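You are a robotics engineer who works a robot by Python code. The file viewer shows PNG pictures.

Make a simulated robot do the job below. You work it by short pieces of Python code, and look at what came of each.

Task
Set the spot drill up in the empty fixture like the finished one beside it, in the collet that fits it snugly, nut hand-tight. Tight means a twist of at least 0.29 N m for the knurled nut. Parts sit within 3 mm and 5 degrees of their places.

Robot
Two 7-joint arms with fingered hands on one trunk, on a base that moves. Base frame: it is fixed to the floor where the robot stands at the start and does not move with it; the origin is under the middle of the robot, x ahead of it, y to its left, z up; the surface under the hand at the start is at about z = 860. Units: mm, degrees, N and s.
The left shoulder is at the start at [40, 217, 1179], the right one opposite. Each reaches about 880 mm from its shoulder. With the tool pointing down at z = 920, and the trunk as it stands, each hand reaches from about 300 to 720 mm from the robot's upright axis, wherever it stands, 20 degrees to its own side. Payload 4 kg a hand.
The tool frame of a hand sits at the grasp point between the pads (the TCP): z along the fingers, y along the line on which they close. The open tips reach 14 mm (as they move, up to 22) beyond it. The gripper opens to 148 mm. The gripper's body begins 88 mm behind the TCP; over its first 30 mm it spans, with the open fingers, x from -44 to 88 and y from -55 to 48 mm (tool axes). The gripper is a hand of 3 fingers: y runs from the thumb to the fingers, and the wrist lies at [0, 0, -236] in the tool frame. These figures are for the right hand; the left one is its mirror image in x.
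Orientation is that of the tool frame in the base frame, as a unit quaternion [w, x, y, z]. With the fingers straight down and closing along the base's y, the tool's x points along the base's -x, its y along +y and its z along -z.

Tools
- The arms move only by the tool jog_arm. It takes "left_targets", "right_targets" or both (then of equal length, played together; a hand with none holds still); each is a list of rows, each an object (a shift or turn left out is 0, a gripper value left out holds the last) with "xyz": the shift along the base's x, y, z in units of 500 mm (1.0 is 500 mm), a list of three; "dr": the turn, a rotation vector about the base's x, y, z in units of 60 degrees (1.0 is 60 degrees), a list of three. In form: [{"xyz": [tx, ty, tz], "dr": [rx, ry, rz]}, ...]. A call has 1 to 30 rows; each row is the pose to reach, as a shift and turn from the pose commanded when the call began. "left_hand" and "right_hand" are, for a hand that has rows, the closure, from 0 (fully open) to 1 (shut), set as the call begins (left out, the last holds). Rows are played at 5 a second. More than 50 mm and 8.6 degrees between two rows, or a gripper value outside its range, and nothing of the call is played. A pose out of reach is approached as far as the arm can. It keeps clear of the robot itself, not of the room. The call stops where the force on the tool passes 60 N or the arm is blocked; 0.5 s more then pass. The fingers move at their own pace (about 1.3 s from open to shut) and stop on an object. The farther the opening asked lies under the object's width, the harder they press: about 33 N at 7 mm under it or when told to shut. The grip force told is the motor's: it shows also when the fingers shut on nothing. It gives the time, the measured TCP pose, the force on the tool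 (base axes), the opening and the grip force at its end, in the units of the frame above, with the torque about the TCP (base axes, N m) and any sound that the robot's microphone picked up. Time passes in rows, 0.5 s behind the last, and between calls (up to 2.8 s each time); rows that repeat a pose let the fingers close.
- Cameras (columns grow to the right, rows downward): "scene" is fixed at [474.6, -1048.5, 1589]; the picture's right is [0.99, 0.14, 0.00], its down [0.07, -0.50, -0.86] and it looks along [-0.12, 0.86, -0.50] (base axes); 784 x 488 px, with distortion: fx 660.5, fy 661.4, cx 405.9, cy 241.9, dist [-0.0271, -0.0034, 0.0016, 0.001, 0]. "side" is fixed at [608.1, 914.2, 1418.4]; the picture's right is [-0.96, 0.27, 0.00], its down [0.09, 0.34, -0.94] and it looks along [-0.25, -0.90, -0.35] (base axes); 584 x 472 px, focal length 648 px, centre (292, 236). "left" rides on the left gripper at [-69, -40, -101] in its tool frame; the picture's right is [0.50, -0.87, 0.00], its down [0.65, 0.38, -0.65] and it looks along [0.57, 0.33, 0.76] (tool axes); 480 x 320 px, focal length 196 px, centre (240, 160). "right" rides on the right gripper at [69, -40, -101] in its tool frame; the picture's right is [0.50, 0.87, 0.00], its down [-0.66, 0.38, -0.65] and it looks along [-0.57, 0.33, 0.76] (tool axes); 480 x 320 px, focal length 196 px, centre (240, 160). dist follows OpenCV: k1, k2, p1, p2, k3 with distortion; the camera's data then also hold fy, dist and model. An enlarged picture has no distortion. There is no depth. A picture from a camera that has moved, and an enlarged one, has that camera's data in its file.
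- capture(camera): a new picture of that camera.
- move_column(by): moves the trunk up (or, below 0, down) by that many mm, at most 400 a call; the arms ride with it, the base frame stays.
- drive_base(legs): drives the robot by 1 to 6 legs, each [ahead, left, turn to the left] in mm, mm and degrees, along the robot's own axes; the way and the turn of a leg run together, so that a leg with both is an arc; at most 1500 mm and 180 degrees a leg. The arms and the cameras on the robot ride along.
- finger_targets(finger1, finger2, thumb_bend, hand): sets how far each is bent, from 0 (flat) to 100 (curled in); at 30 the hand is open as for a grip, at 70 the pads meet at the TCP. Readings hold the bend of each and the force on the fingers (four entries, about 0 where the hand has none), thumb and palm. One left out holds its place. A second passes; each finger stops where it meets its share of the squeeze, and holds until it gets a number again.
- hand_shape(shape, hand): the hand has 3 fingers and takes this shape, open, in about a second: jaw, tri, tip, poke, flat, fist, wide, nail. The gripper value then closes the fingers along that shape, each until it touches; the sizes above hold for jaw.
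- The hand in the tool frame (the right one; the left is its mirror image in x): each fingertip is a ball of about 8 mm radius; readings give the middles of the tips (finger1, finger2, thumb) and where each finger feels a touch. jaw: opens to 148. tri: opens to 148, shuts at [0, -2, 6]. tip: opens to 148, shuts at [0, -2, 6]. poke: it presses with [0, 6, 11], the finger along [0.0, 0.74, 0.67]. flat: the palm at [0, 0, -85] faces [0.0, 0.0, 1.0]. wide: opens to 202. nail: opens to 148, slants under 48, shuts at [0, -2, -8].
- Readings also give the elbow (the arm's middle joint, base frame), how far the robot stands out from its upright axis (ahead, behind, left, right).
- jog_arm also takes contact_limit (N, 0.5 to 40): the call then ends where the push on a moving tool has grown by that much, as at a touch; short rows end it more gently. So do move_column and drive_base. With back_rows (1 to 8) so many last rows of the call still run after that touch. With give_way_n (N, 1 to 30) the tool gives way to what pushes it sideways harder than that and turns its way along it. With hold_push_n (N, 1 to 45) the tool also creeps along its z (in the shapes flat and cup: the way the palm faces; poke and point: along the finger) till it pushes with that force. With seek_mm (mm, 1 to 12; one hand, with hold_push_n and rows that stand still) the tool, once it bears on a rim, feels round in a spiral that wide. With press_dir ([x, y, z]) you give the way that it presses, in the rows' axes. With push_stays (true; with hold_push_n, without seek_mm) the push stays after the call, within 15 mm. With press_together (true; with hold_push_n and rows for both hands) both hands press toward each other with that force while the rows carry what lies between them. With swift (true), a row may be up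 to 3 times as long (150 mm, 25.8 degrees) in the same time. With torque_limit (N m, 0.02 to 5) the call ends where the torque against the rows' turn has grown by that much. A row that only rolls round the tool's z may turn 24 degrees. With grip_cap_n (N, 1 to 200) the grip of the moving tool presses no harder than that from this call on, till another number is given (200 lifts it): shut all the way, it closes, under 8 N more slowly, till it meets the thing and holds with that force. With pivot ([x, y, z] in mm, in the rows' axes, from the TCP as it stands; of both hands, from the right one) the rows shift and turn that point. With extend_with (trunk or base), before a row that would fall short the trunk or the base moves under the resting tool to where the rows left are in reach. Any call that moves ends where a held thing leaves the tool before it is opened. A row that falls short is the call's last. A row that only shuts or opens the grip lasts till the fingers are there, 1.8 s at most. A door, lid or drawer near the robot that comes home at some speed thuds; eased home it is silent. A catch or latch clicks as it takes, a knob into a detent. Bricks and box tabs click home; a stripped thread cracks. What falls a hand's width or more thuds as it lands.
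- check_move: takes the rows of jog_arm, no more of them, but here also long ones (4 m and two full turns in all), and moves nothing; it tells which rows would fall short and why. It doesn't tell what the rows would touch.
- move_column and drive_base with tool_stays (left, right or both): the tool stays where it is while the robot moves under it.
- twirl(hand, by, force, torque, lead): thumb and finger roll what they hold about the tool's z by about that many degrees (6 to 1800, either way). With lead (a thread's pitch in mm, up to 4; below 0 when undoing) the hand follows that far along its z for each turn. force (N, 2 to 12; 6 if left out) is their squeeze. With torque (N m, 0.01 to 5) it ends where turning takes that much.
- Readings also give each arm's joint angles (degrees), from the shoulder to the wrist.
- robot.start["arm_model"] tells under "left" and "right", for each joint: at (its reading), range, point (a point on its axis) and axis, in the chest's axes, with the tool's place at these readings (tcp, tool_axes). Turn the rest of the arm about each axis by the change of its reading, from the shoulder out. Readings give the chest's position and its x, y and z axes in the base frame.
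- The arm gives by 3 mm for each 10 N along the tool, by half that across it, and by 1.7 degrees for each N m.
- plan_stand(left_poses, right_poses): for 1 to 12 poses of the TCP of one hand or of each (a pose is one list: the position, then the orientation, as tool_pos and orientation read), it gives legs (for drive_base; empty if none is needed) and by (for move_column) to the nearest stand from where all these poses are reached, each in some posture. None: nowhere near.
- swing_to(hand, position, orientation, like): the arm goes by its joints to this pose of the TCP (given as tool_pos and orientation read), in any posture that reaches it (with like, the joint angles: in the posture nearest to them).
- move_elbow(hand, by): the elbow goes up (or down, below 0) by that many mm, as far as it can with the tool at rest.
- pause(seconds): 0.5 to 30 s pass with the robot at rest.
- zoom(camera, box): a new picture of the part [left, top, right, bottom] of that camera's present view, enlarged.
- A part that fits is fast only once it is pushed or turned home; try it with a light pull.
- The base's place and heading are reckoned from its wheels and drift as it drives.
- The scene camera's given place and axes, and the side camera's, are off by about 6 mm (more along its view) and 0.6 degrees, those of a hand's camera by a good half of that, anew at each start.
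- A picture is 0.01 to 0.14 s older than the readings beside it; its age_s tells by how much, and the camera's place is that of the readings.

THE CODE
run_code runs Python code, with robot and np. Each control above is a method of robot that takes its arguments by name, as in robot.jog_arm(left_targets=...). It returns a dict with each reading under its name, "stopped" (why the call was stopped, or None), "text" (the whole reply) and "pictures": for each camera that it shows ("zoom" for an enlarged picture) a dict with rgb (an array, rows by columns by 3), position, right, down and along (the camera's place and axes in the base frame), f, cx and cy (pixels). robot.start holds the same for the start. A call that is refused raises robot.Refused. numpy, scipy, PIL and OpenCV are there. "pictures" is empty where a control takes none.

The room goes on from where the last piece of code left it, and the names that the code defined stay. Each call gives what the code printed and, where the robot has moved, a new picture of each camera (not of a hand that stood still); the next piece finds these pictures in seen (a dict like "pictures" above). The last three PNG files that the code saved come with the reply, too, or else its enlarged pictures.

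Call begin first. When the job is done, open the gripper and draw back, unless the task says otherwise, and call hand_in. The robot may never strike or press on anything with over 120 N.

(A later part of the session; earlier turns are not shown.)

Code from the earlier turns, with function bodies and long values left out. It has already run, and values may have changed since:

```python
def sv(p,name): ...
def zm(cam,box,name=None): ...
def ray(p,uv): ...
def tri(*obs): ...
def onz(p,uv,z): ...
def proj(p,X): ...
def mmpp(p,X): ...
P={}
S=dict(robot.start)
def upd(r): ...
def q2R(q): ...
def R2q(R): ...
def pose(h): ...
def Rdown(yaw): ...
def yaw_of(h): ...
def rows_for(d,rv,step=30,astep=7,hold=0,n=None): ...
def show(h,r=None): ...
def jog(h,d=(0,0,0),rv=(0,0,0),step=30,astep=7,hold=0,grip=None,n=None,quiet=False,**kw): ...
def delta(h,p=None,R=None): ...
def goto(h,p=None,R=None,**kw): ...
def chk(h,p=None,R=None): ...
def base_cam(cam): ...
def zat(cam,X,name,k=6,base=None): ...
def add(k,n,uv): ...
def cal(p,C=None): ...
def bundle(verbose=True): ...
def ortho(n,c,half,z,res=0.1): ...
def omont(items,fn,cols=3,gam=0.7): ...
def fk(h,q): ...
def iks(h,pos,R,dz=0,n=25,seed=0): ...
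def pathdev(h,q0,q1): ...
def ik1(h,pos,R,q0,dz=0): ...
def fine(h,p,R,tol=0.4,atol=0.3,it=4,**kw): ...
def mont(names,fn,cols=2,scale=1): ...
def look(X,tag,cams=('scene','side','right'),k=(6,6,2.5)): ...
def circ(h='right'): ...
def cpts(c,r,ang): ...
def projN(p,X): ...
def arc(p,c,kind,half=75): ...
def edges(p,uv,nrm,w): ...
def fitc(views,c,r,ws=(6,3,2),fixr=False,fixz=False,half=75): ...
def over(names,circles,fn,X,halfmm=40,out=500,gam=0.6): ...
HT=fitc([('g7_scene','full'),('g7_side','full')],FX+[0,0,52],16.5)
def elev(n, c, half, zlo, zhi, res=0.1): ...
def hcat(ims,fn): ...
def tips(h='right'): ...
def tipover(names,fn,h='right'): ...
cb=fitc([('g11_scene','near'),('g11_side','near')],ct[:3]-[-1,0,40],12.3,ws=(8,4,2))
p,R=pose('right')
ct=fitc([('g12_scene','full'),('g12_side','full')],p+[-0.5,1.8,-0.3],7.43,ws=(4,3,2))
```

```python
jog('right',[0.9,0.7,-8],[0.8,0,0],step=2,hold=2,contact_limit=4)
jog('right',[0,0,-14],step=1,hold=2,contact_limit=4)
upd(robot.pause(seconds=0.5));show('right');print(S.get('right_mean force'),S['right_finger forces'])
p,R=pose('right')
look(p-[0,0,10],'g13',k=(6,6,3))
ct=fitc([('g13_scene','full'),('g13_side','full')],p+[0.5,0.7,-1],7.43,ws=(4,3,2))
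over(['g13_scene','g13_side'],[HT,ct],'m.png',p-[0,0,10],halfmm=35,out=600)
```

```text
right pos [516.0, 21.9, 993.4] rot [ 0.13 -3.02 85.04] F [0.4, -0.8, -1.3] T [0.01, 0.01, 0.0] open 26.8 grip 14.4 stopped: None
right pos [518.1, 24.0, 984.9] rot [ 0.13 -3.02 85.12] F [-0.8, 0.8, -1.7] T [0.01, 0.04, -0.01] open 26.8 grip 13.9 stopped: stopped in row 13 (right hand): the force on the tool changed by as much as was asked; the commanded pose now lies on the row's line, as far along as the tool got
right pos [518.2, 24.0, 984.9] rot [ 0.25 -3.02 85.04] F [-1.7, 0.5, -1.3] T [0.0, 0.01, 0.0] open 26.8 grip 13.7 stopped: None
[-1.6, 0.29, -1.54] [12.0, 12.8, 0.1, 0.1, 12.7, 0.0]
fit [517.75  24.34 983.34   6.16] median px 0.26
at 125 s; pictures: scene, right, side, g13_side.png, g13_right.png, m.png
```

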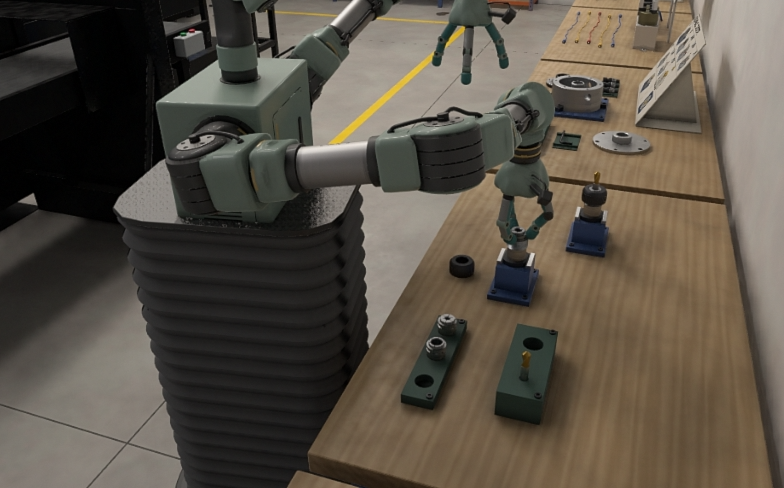

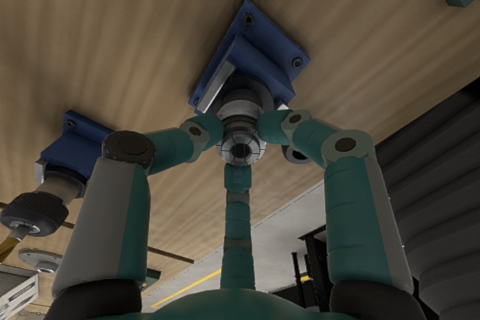

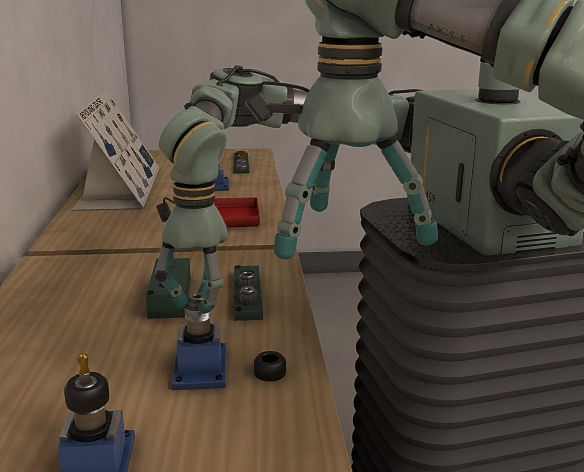

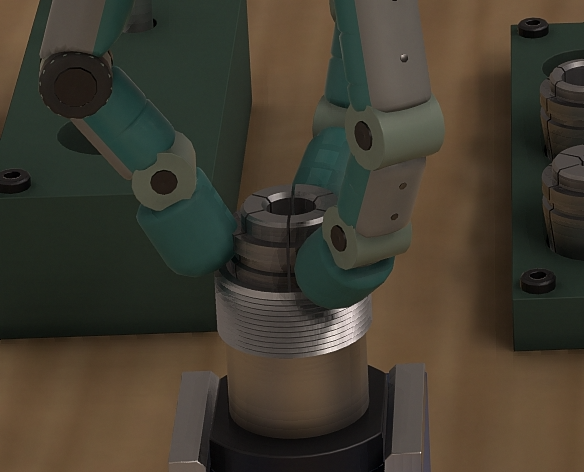

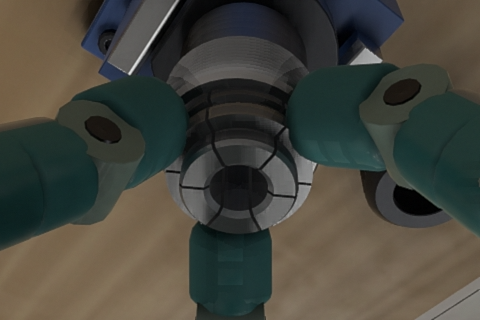

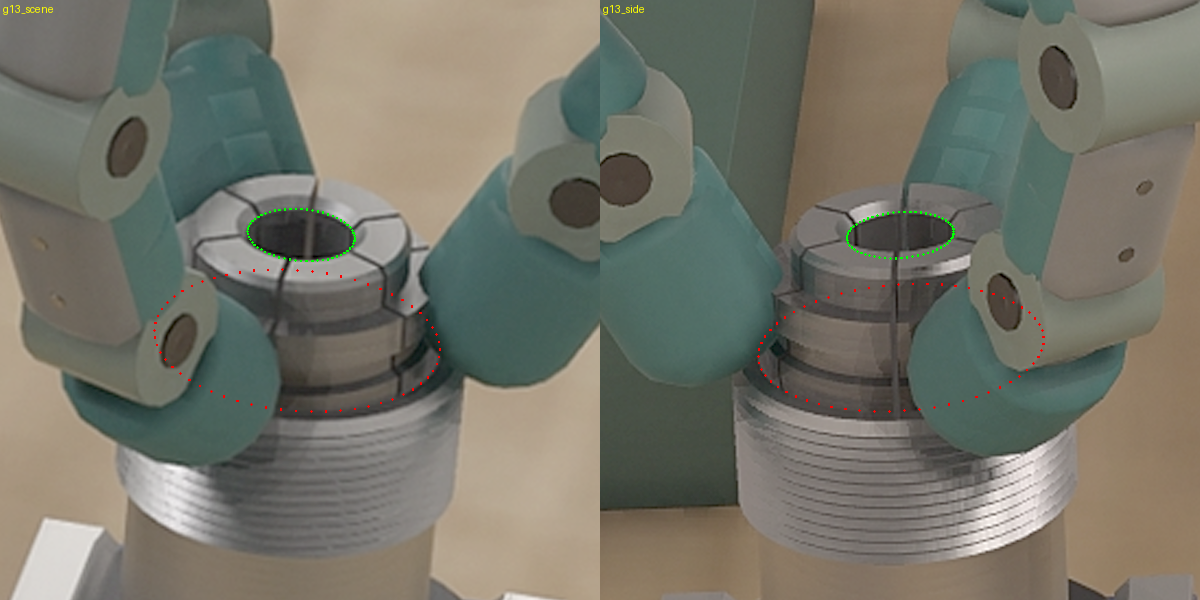

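```python
jog('right',grip=0.66,n=6)
jog('right',[0,0,55],step=8,hold=1,contact_limit=6)
goto('right',None,Rdown(85),hold=1)
look(HT[:3]+[0,0,10],'g14',k=(6,6,4))
CT=fitc([('g14_scene','full'),('g14_side','full')],[518.3,24.6,984],7.43,ws=(2.5,2,2))
CT2=fitc([('g14_scene','near'),('g14_side','near')],[518.3,24.6,984],12,ws=(2.5,2,2))
over(['g14_scene','g14_side'],[HT,CT],'m.png',HT[:3]+[0,0,5],halfmm=30,out=600)
```

```text
right pos [518.6, 23.9, 984.6] rot [ 0.25 -3.02 85.04] F [0.0, 0.9, -0.9] T [-0.02, 0.03, 0.02] open 49.1 grip 0.0 stopped: None
right pos [519.3, 22.3, 1041.2] rot [ 0.25 -3.02 85.04] F [-0.3, 0.5, 0.2] T [-0.01, 0.03, 0.03] open 49.1 grip 0.2 stopped: None
right pos [518.7, 23.5, 1039.8] rot [ 0.    0.25 85.06] F [-0.5, -0.7, 0.2] T [-0.04, -0.01, -0.05] open 49.1 grip 0.1 stopped: None
fit [518.77  24.75 984.15   7.44] median px 0.25
fit [518.76  24.71 984.06  11.92] median px 0.24
at 130 s; pictures: scene, right, side, g14_side.png, g14_right.png, m.png
```

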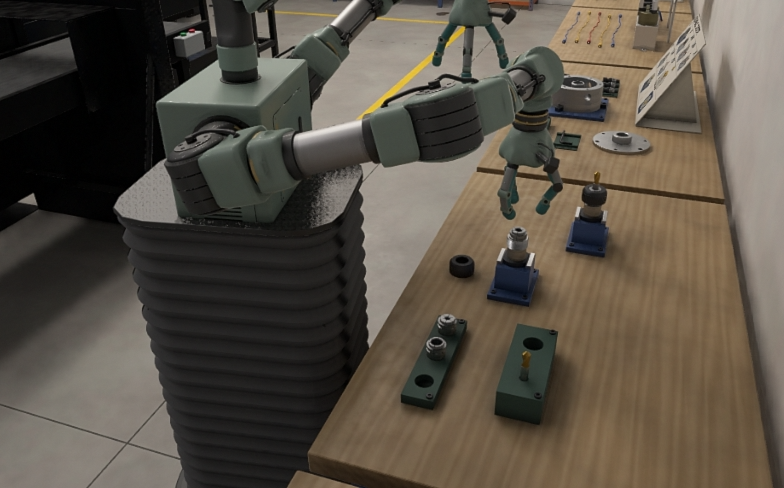

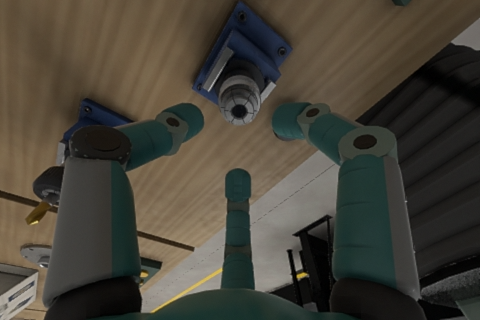

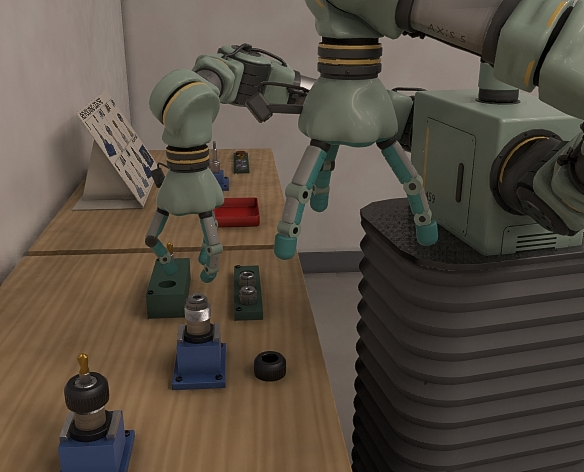

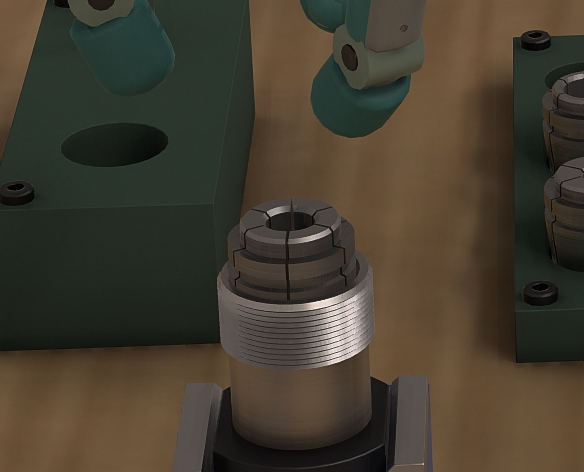

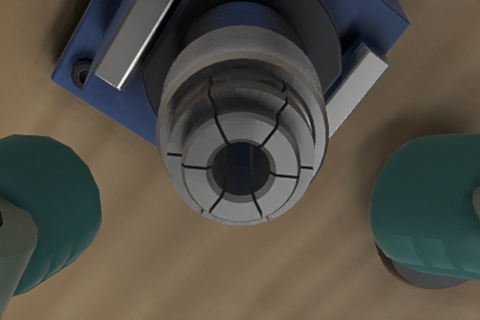

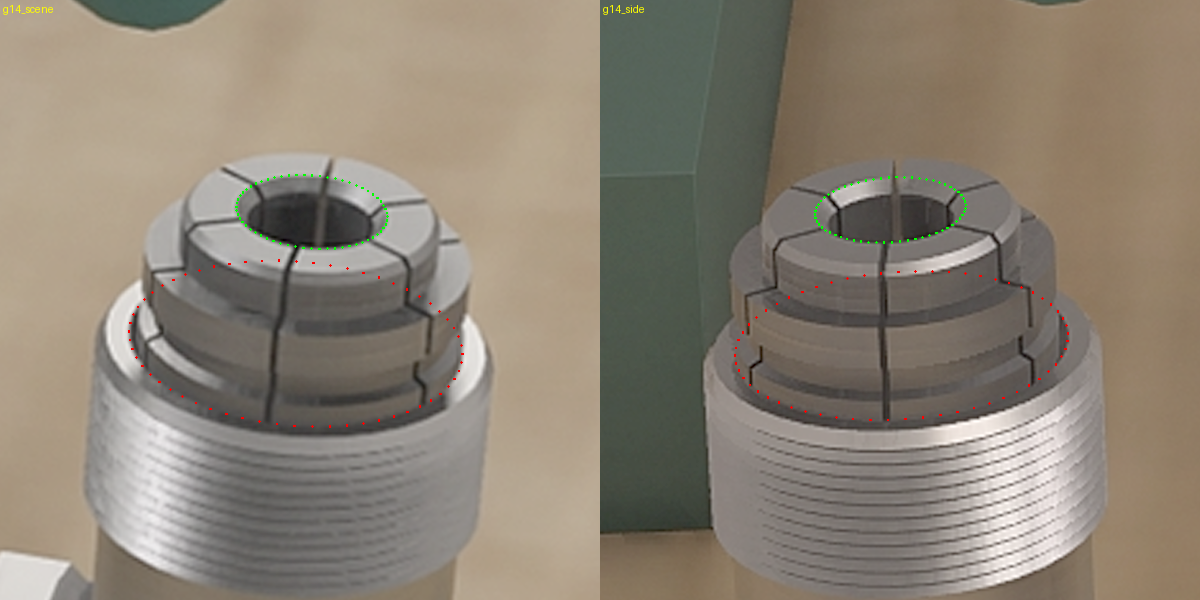

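```python
D=P['drill'].copy()
bs=cal(dict(base_cam('scene'),cam='scene'));bd=cal(dict(base_cam('side'),cam='side'))
zat('scene',D-[0,0,25],'dr_scene',base=bs);zat('side',D-[0,0,25],'dr_side',base=bd)
hcat([elev('dr_scene',D,20,890,965,0.1),elev('dr_side',D,20,890,965,0.1)],'m.png')
jog('right',grip=0.72,n=2,quiet=True)
goto('right',[D[0],D[1]-0.9,1040],Rdown(85),step=30,hold=1)
goto('right',[D[0],D[1]-0.9,985],Rdown(85),step=12,hold=3)
print(S['right_joint angles'])
```

```text
right pos [532.6, -288.4, 1042.2] rot [ 0.   -0.25 85.22] F [0.6, -0.2, 0.2] T [-0.03, 0.02, 0.0] open 41.0 grip 0.0 stopped: None
right pos [534.0, -288.9, 982.5] rot [-0.13 -0.25 84.57] F [0.1, -0.2, 0.2] T [0.0, -0.02, -0.03] open 41.0 grip 0.1 stopped: None
[106.3, 45.8, -108.4, 91.7, -109.7, 99.7, 18.2]
at 137 s; pictures: scene, right, side, m.png
```

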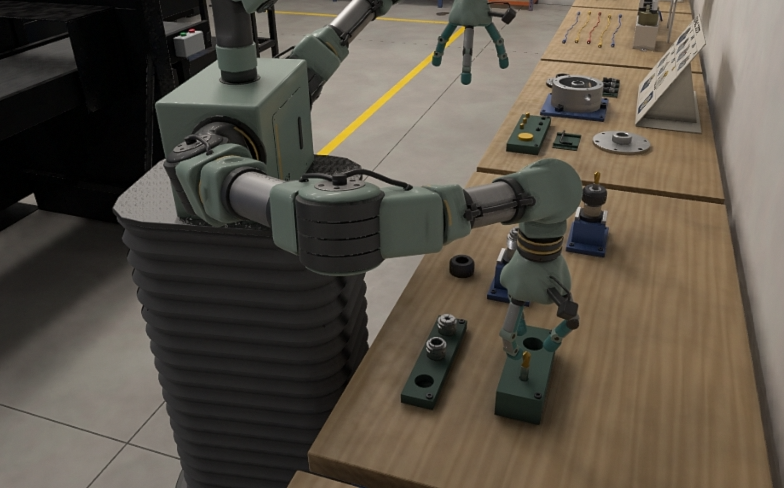

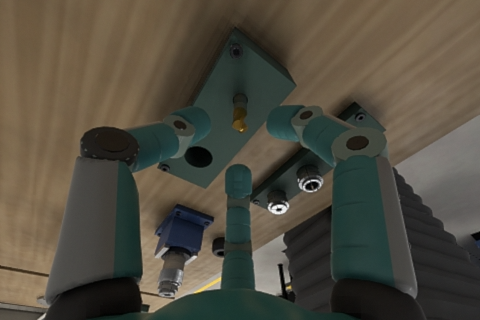

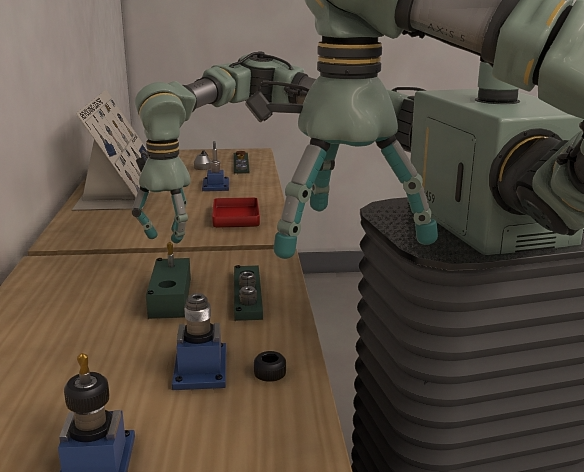

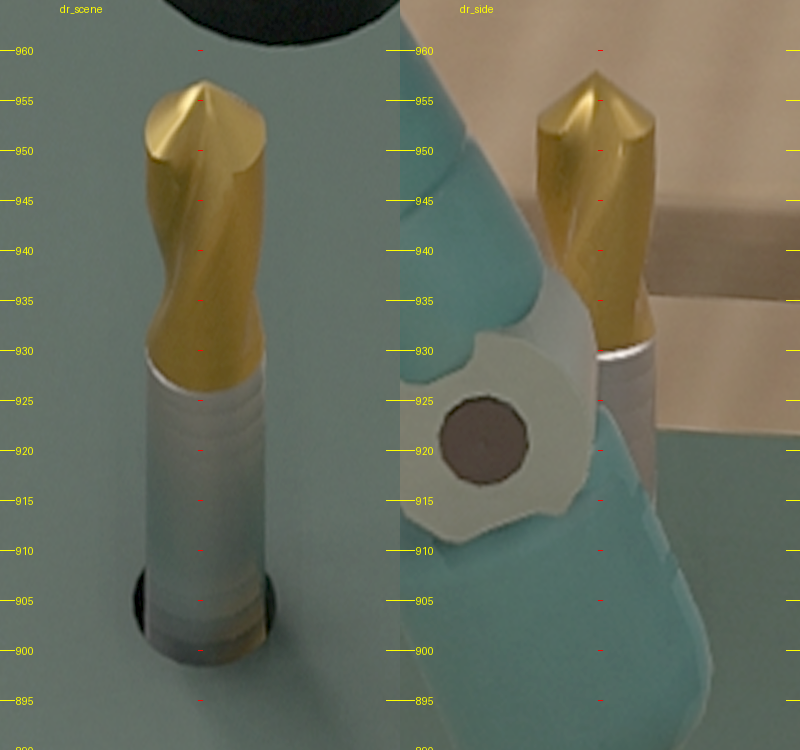

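```python
D=np.array([533.9,-288.5,957.3])
goto('right',[D[0],D[1]-0.8,950],Rdown(85),step=6,hold=3,contact_limit=4)
goto('right',[D[0],D[1]-0.8,938],Rdown(85),step=3,hold=3,contact_limit=4)
jog('right',grip=0.83,n=4)
look(D-[0,0,25],'g15',k=(6,6,4))
```

```text
right pos [533.8, -287.7, 950.2] rot [-0.38  0.13 85.06] F [-0.1, 0.4, -0.5] T [0.0, 0.01, 0.0] open 41.0 grip 0.0 stopped: None
right pos [534.0, -290.4, 938.1] rot [ 0.13  0.   85.06] F [-0.9, -0.6, 0.1] T [-0.01, 0.03, -0.03] open 41.0 grip 0.1 stopped: None
right pos [534.0, -290.4, 938.1] rot [ 0.13  0.   85.06] F [0.2, 1.3, 0.2] T [-0.02, 0.0, -0.01] open 26.2 grip 0.1 stopped: None
at 142 s; pictures: scene, right, side, g15_scene.png, g15_side.png, g15_right.png
```

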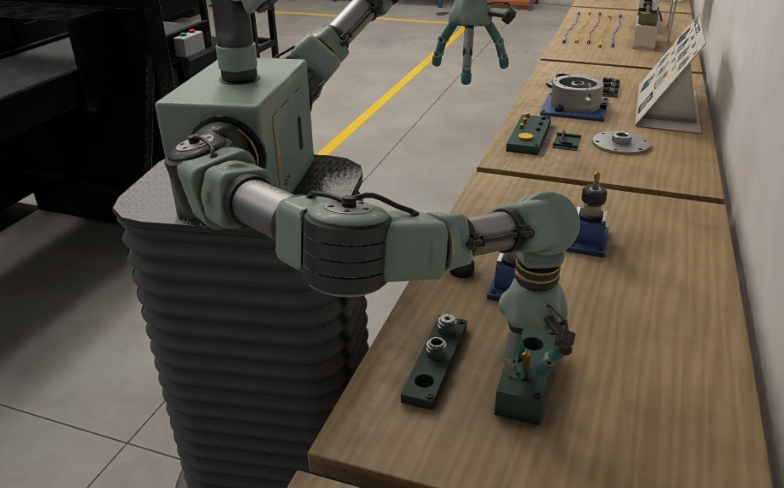

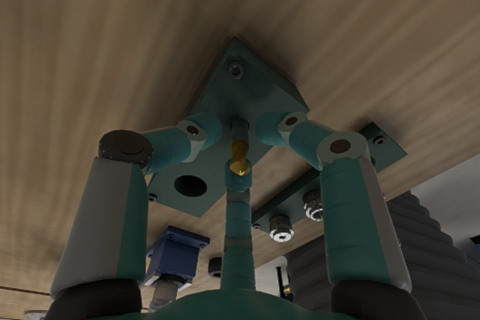

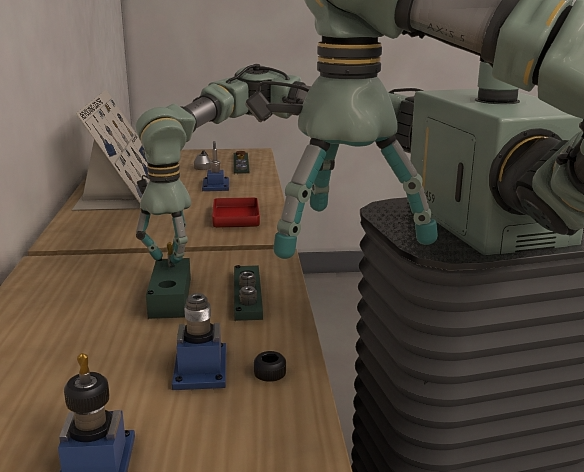

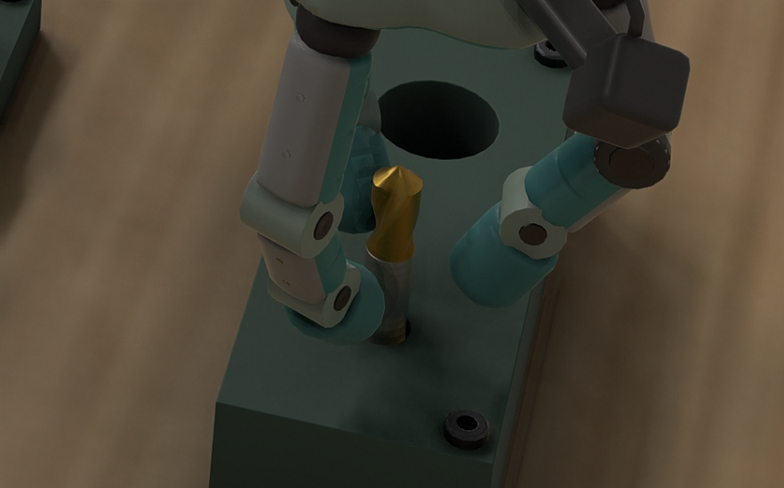

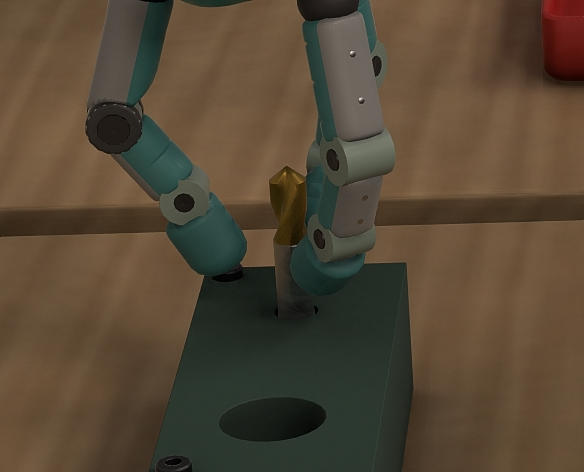

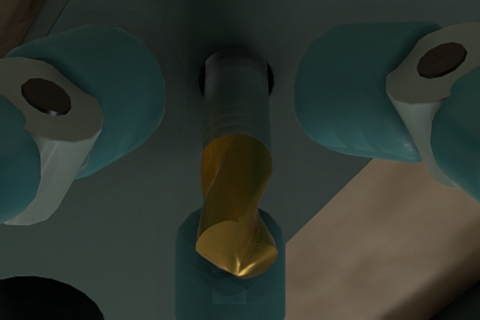

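```python
jog('right',grip=1.0,n=8,grip_cap_n=14)
print(S['right_finger forces'],S.get('right_touch'),circ(),S.get('right_mean force'))
G_dr=pose('right')
jog('right',[0,0,8],step=2,hold=3);print(S.get('right_mean force'),S['right_finger forces'])
r=jog('right',[0,0,52],step=5,hold=3,contact_limit=6);print(S.get('right_mean force'),circ(),S['right_finger forces'])
p,R=pose('right')
look(p-[0,0,35],'g16',k=(6,6,4))
```

```text
right pos [534.0, -290.4, 937.8] rot [ 0.13  0.   85.06] F [-0.8, 0.5, -0.2] T [0.01, 0.01, 0.01] open 8.5 grip 13.8 stopped: None
[12.3, 12.9, 0.0, 0.0, 11.8, 0.0] [[3.6, 2.7, 6.4], [-5.4, 3.8, 5.1], [0.2, -4.9, 5.5]] (array([-1.423,  1.078]), np.float64(11.128580018915052), array([6.1, 4.2, 4.8])) [-0.18, -0.05, 0.13]
right pos [533.7, -290.3, 947.2] rot [ 0.13  0.   85.06] F [-0.1, 0.2, -1.2] T [0.02, 0.04, -0.01] open 8.5 grip 14.3 stopped: None
[-0.46, 0.11, -0.87] [12.3, 12.9, 0.1, 0.1, 11.7, 0.0]
right pos [533.5, -289.6, 998.4] rot [ 0.13  0.   85.06] F [-0.1, -1.3, -0.8] T [-0.02, 0.05, 0.01] open 8.5 grip 14.1 stopped: None
[-0.2, 0.14, -0.56] (array([-1.423,  1.078]), np.float64(11.128580018915052), array([6.1, 4.2, 4.8])) [12.6, 13.2, 0.0, 0.0, 11.1, 0.0]
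at 149 s; pictures: scene, right, side, g16_scene.png, g16_side.png, g16_right.png
```

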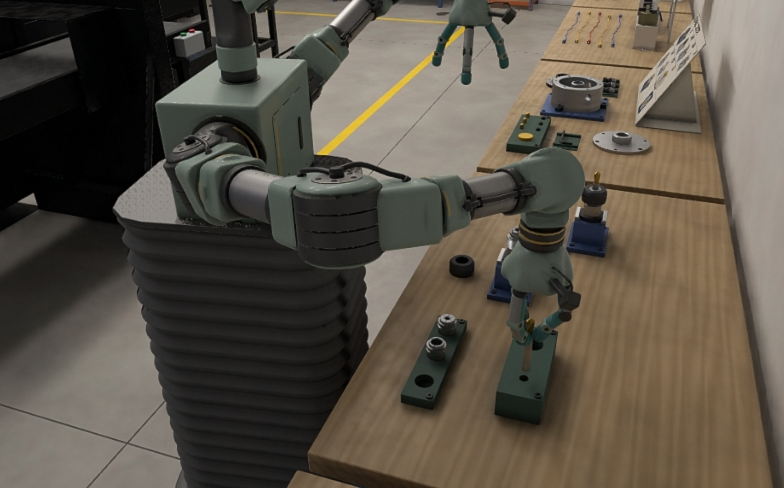

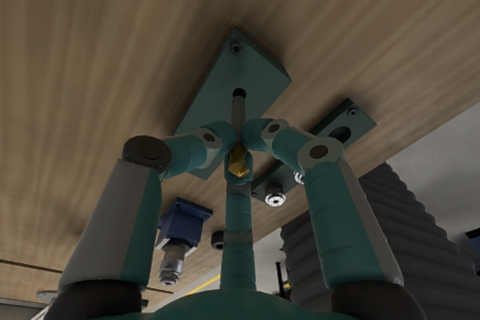

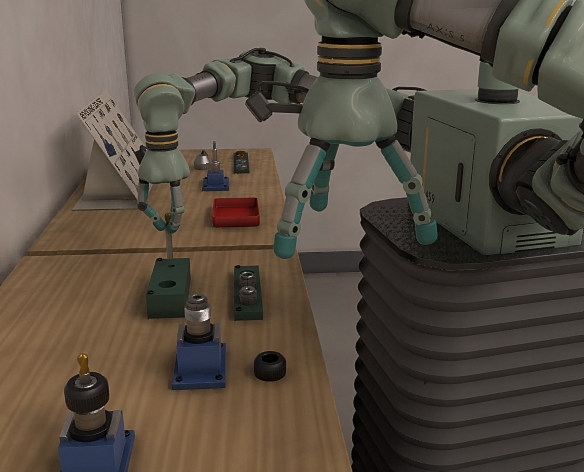

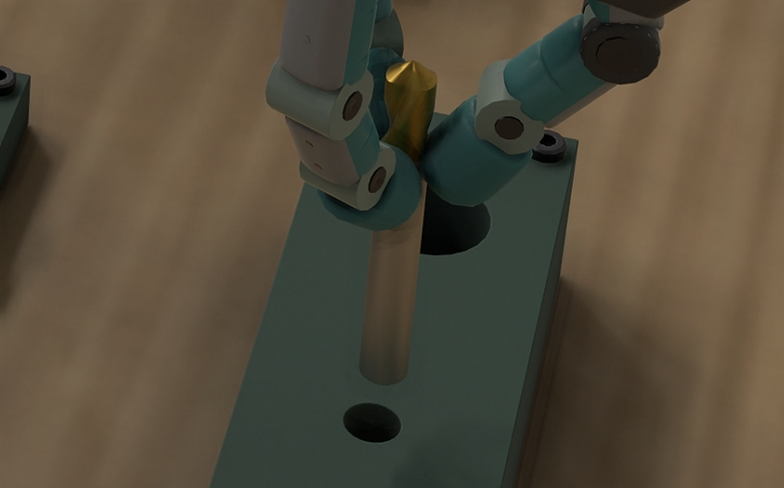

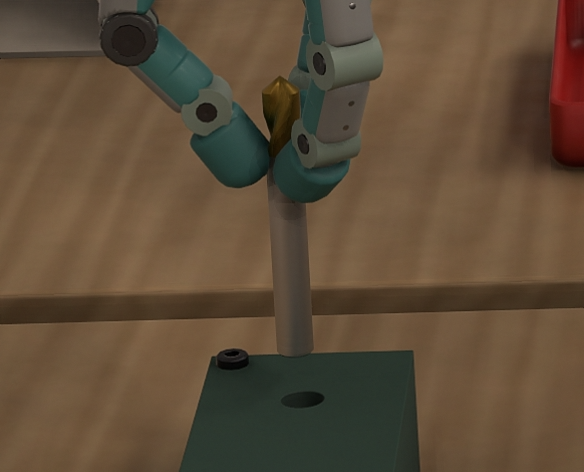

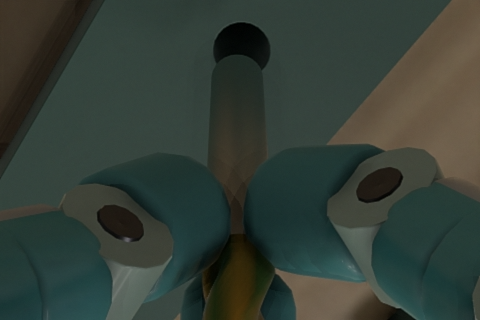

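```python
jog('right',[0,0,100],step=15)
goto('right',[CT[0],CT[1]-1.2,1095],Rdown(85),step=20,hold=2)
goto('right',[CT[0],CT[1]-1.2,1072],Rdown(85),step=5,hold=3,contact_limit=3)
p,R=pose('right')
look(p-[0,0,38],'g17',k=(6,4.6,6))
zat('right',CT[:3]+[0,0,5],'g17_right',k=6,base=cal(dict(base_cam('right'),cam='right')))
db=fitc([('g17_scene','near'),('g17_side','near')],p+[0,1.2,-75],5.8,ws=(10,6,3,2))
hcat([elev('g17_scene',[CT[0],CT[1]],20,970,1100,0.14),elev('g17_side',[CT[0],CT[1]],20,970,1100,0.14)],'m2.png')
over(['g17_scene','g17_side','g17_right'],[CT,db],'m.png',CT[:3]+[0,0,8],halfmm=20,out=500)
```

```text
right pos [534.1, -290.1, 1098.9] rot [ 0.5   0.38 85.22] F [0.0, 0.3, -1.4] T [-0.02, 0.02, 0.04] open 8.4 grip 14.2 stopped: None
right pos [518.2, 23.7, 1093.5] rot [-0.25  0.   84.89] F [-0.3, 0.5, -0.6] T [-0.02, 0.01, -0.04] open 8.5 grip 13.8 stopped: None
right pos [518.8, 23.5, 1072.8] rot [-0.25  0.   85.06] F [0.3, -0.7, -0.8] T [0.02, -0.02, 0.0] open 8.5 grip 13.6 stopped: None
fit [520.65  25.44 997.08   5.53] median px 0.23
at 158 s; pictures: scene, right, side, g17_right.png, m2.png, m.png
```

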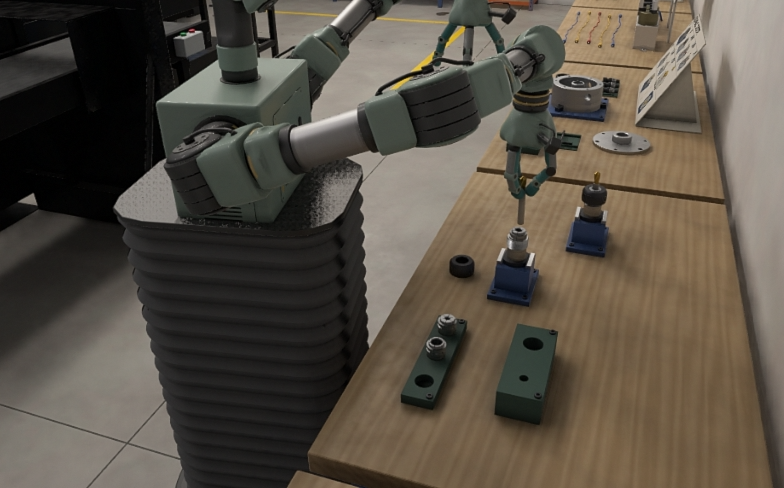

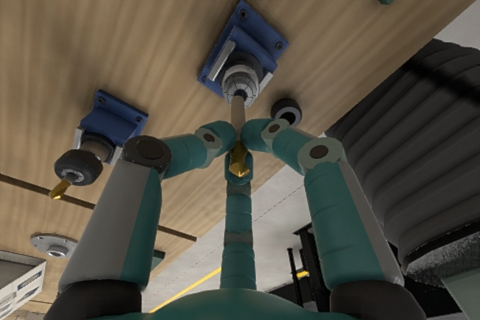

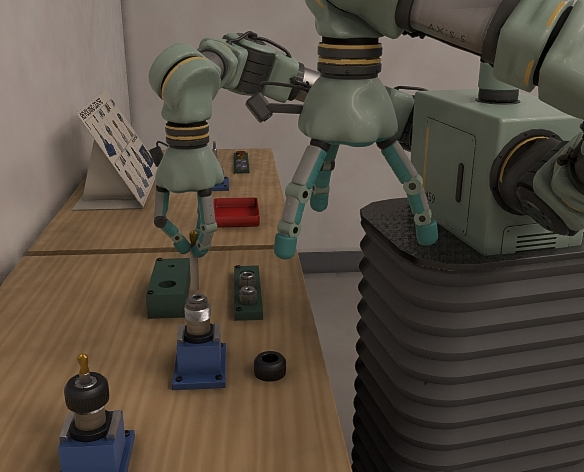

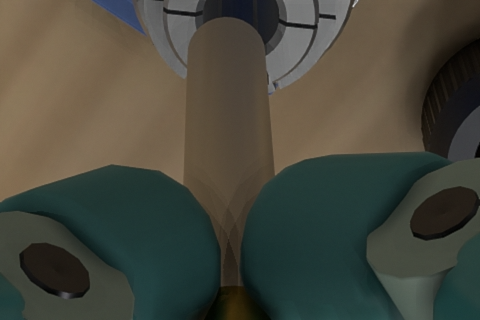

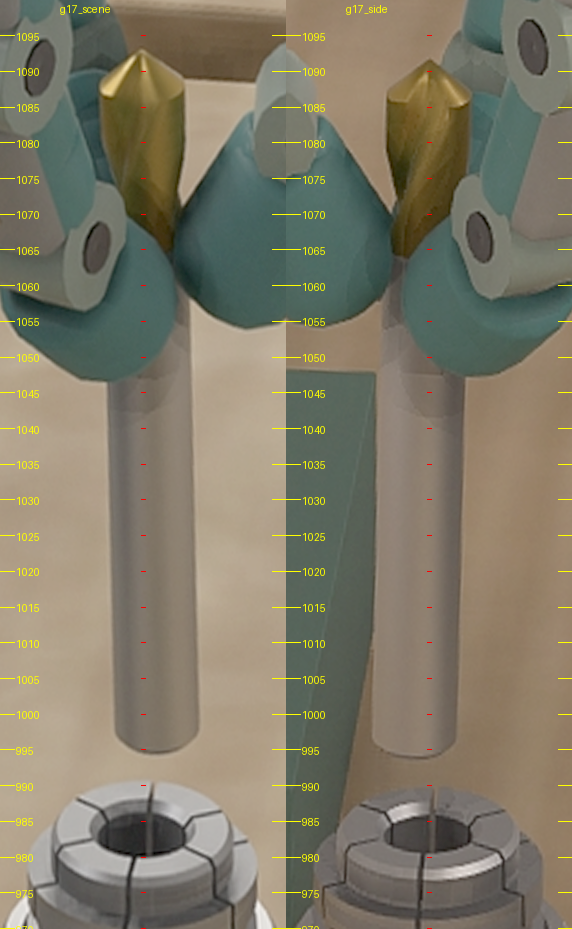

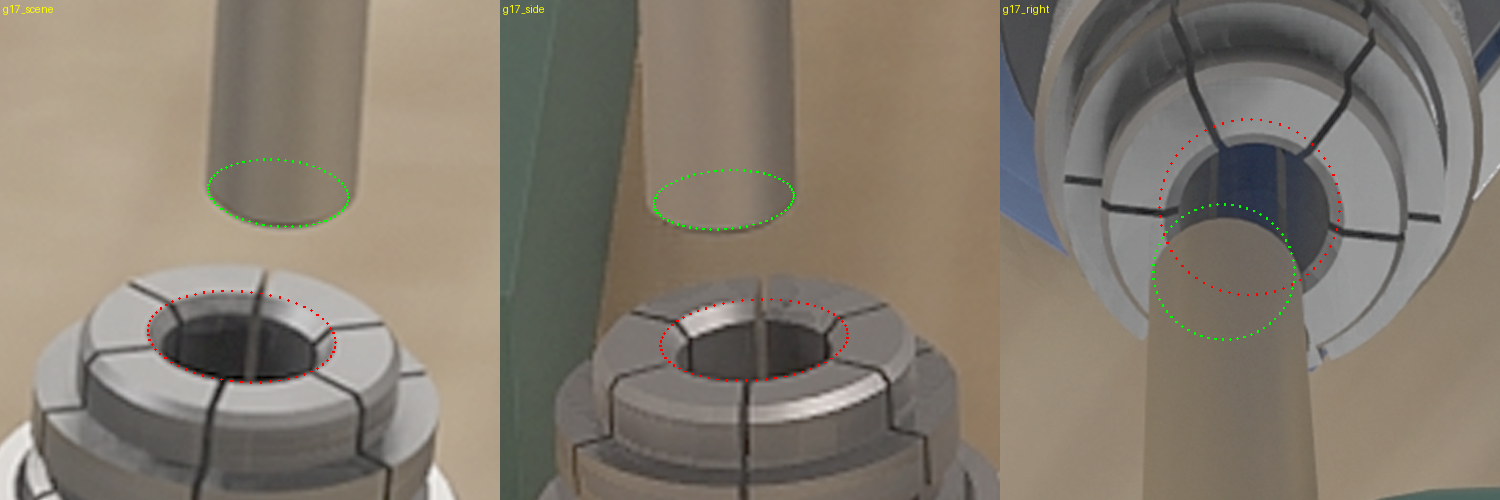

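```python
jog('right',[-2.1,-0.65,-8],[0.6,1.3,0],step=2,hold=4,contact_limit=3,pivot=[2,2,-76])
def drillmeas(tag,zb):
    p,R=pose('right')
    look(p-[0,0,38],tag,cams=('scene','side'),k=(6,4.6))
    zat('right',CT[:3]+[0,0,5],tag+'_right',k=6,base=cal(dict(base_cam('right'),cam='right')))
    db=fitc([(tag+'_scene','near'),(tag+'_side','near')],[CT[0],CT[1],zb],5.7,ws=(5,3,2))
    hcat([elev(tag+'_scene',[CT[0],CT[1]],15,970,1095,0.14),elev(tag+'_side',[CT[0],CT[1]],15,970,1095,0.14)],'m2.png')
    over([tag+'_scene',tag+'_side',tag+'_right'],[CT,db],'m.png',CT[:3]+[0,0,4],halfmm=16,out=500)
    return db
db=drillmeas('g18',pose('right')[0][2]-75.7)
```

```text
right pos [518.3, 21.9, 1063.9] rot [ 1.26  0.38 85.05] F [-0.2, -0.2, -1.2] T [0.0, 0.01, -0.01] open 8.5 grip 14.3 stopped: None
fit [518.63  24.87 990.93   9.31] median px 0.48
at 160 s; pictures: scene, right, side, g18_side.png, m2.png, m.png
```

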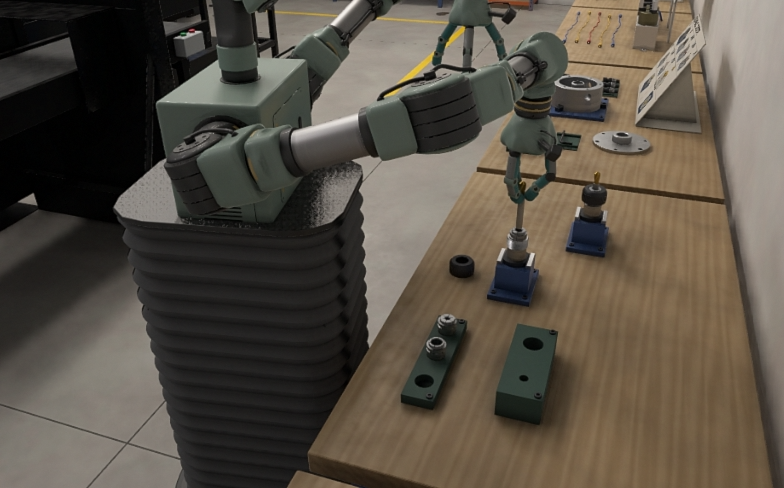

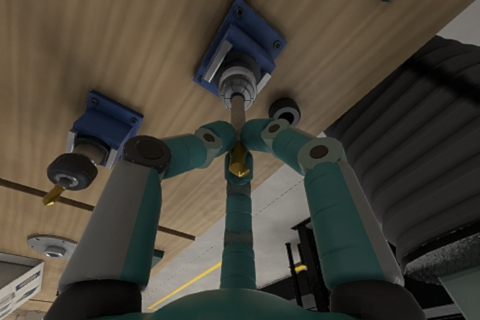

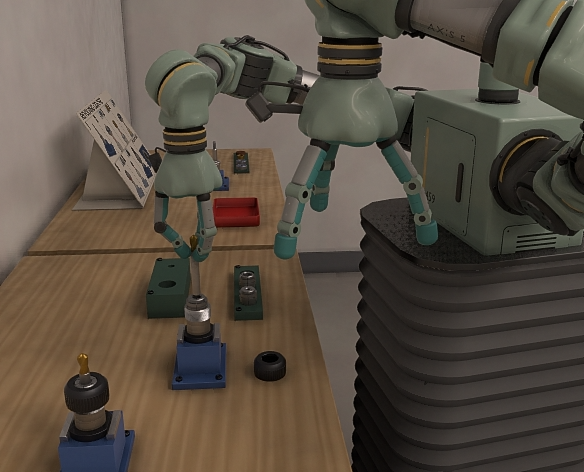

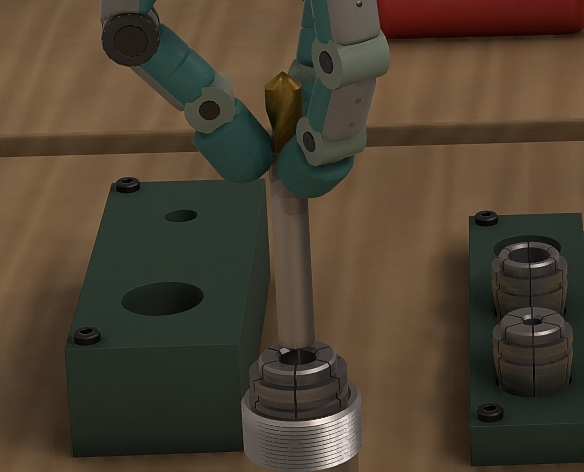

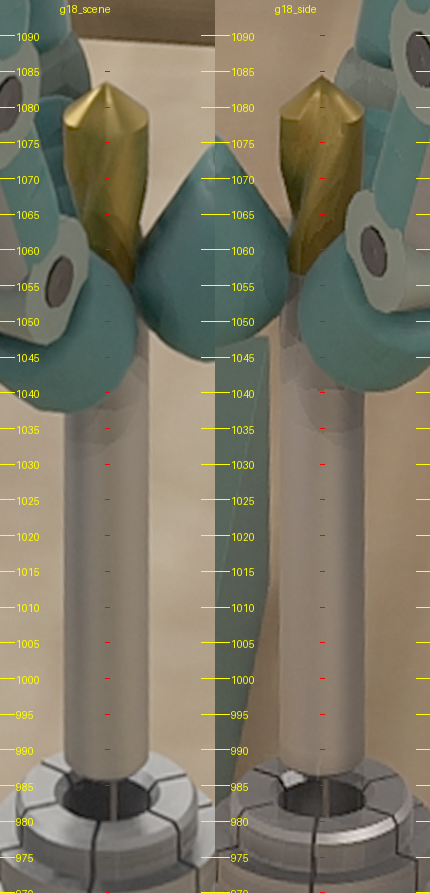

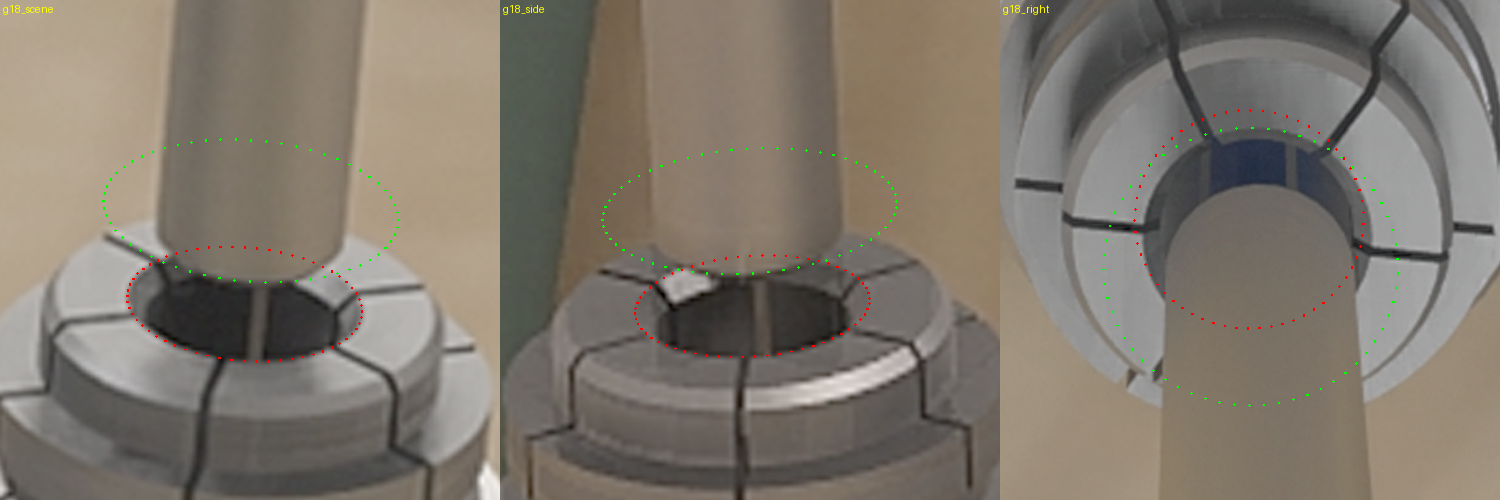

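```python
z0=pose('right')[0][2]
r=jog('right',[0,0,-14],[-0.5,0,0],step=1,hold=3,contact_limit=3,pivot=[0,2,-76]);print(z0-pose('right')[0][2],S.get('right_mean force'))
if not r['stopped']:
    r=jog('right',[0,0,-30],step=1.5,hold=3,contact_limit=3);print(z0-pose('right')[0][2],S.get('right_mean force'))
p,R=pose('right')
look(CT[:3]+[0,0,25],'g19',k=(6,6,4))
```

```text
right pos [517.7, 22.9, 1050.9] rot [ 0.75  0.75 85.05] F [0.1, 0.0, -1.0] T [-0.02, 0.01, -0.01] open 8.0 grip 13.9 stopped: None
13.0 [0.39, -0.18, -0.5]
right pos [519.5, 22.4, 1020.4] rot [ 1.01  0.88 85.05] F [0.1, -0.1, -1.1] T [-0.02, -0.01, 0.02] open 8.1 grip 13.3 stopped: None
43.500000000000114 [-0.01, -0.3, -1.01]
at 168 s; pictures: scene, right, side, g19_scene.png, g19_side.png, g19_right.png
```

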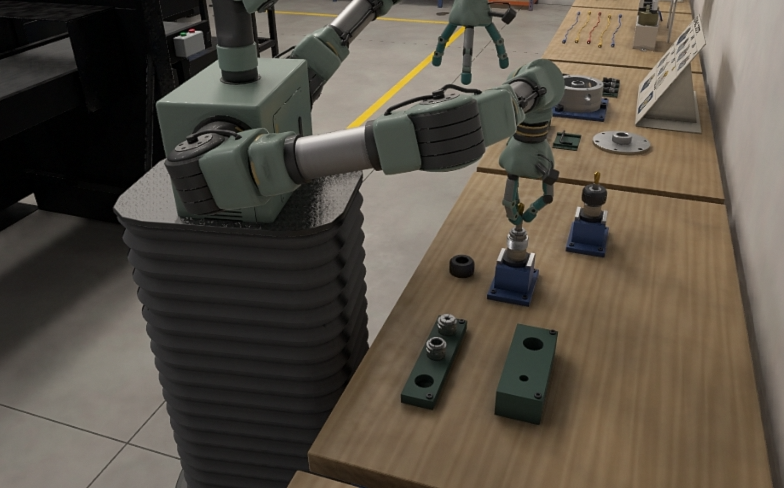

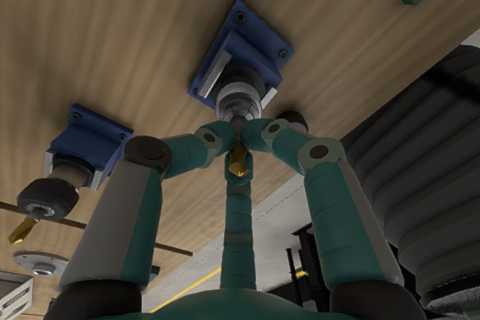

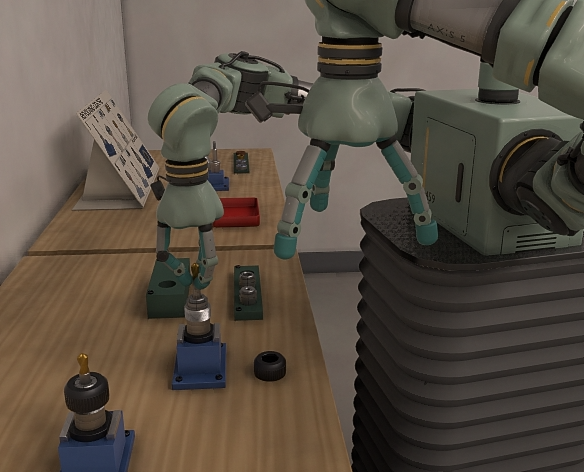

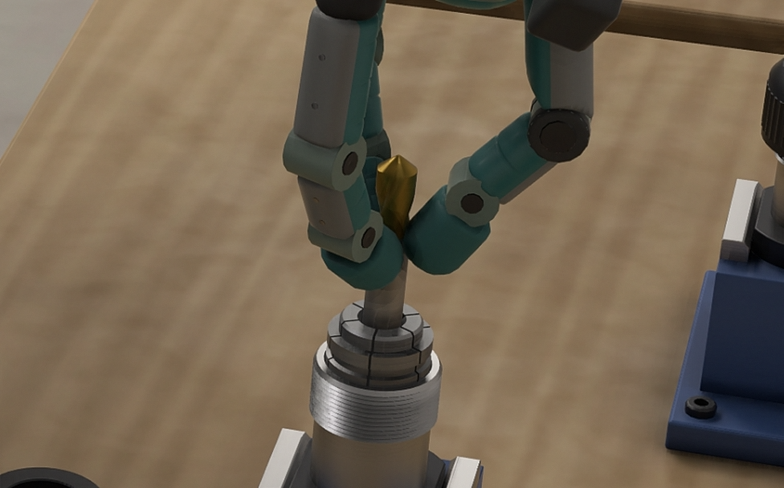

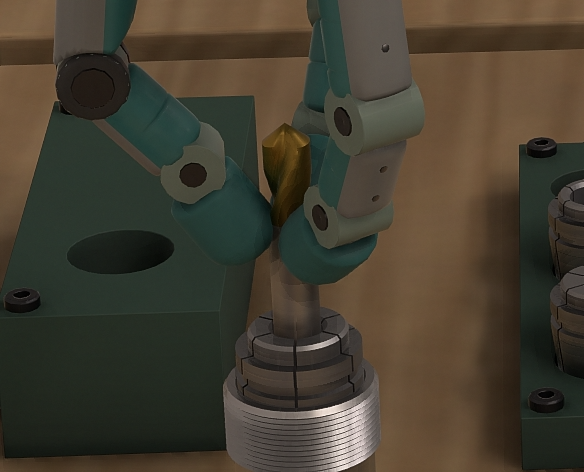

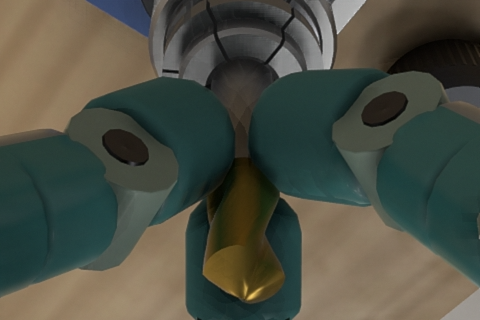

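```python
r=jog('right',[0,0,-20],step=1,hold=3,contact_limit=3);print(z0-pose('right')[0][2],S.get('right_mean force'),S['right_finger forces'])
upd(robot.pause(seconds=0.5));show('right');print(S.get('right_mean force'))
look(CT[:3]+[0,0,15],'g20',k=(6,6,4))
hcat([elev('g20_scene',CT,25,955,1035,0.12),elev('g20_side',CT,25,955,1035,0.12)],'m2.png')
```

```text
right pos [518.7, 22.6, 1004.6] rot [ 1.01  0.88 85.05] F [0.4, 0.1, 2.5] T [0.0, 0.01, 0.03] open 8.3 grip 13.8 stopped: stopped in row 22 (right hand): the force on the tool changed by as much as was asked; the commanded pose now lies on the row's line, as far along as the tool got
59.30000000000007 [-1.12, 0.6, 2.17] [13.9, 15.4, 0.0, 0.0, 10.9, 0.0]
right pos [518.7, 22.7, 1004.6] rot [ 1.01  0.88 85.05] F [-0.3, 0.0, 1.7] T [0.0, 0.04, -0.03] open 8.3 grip 13.9 stopped: None
[-0.63, 0.24, 1.07]
at 174 s; pictures: scene, right, side, g20_side.png, g20_right.png, m2.png
```

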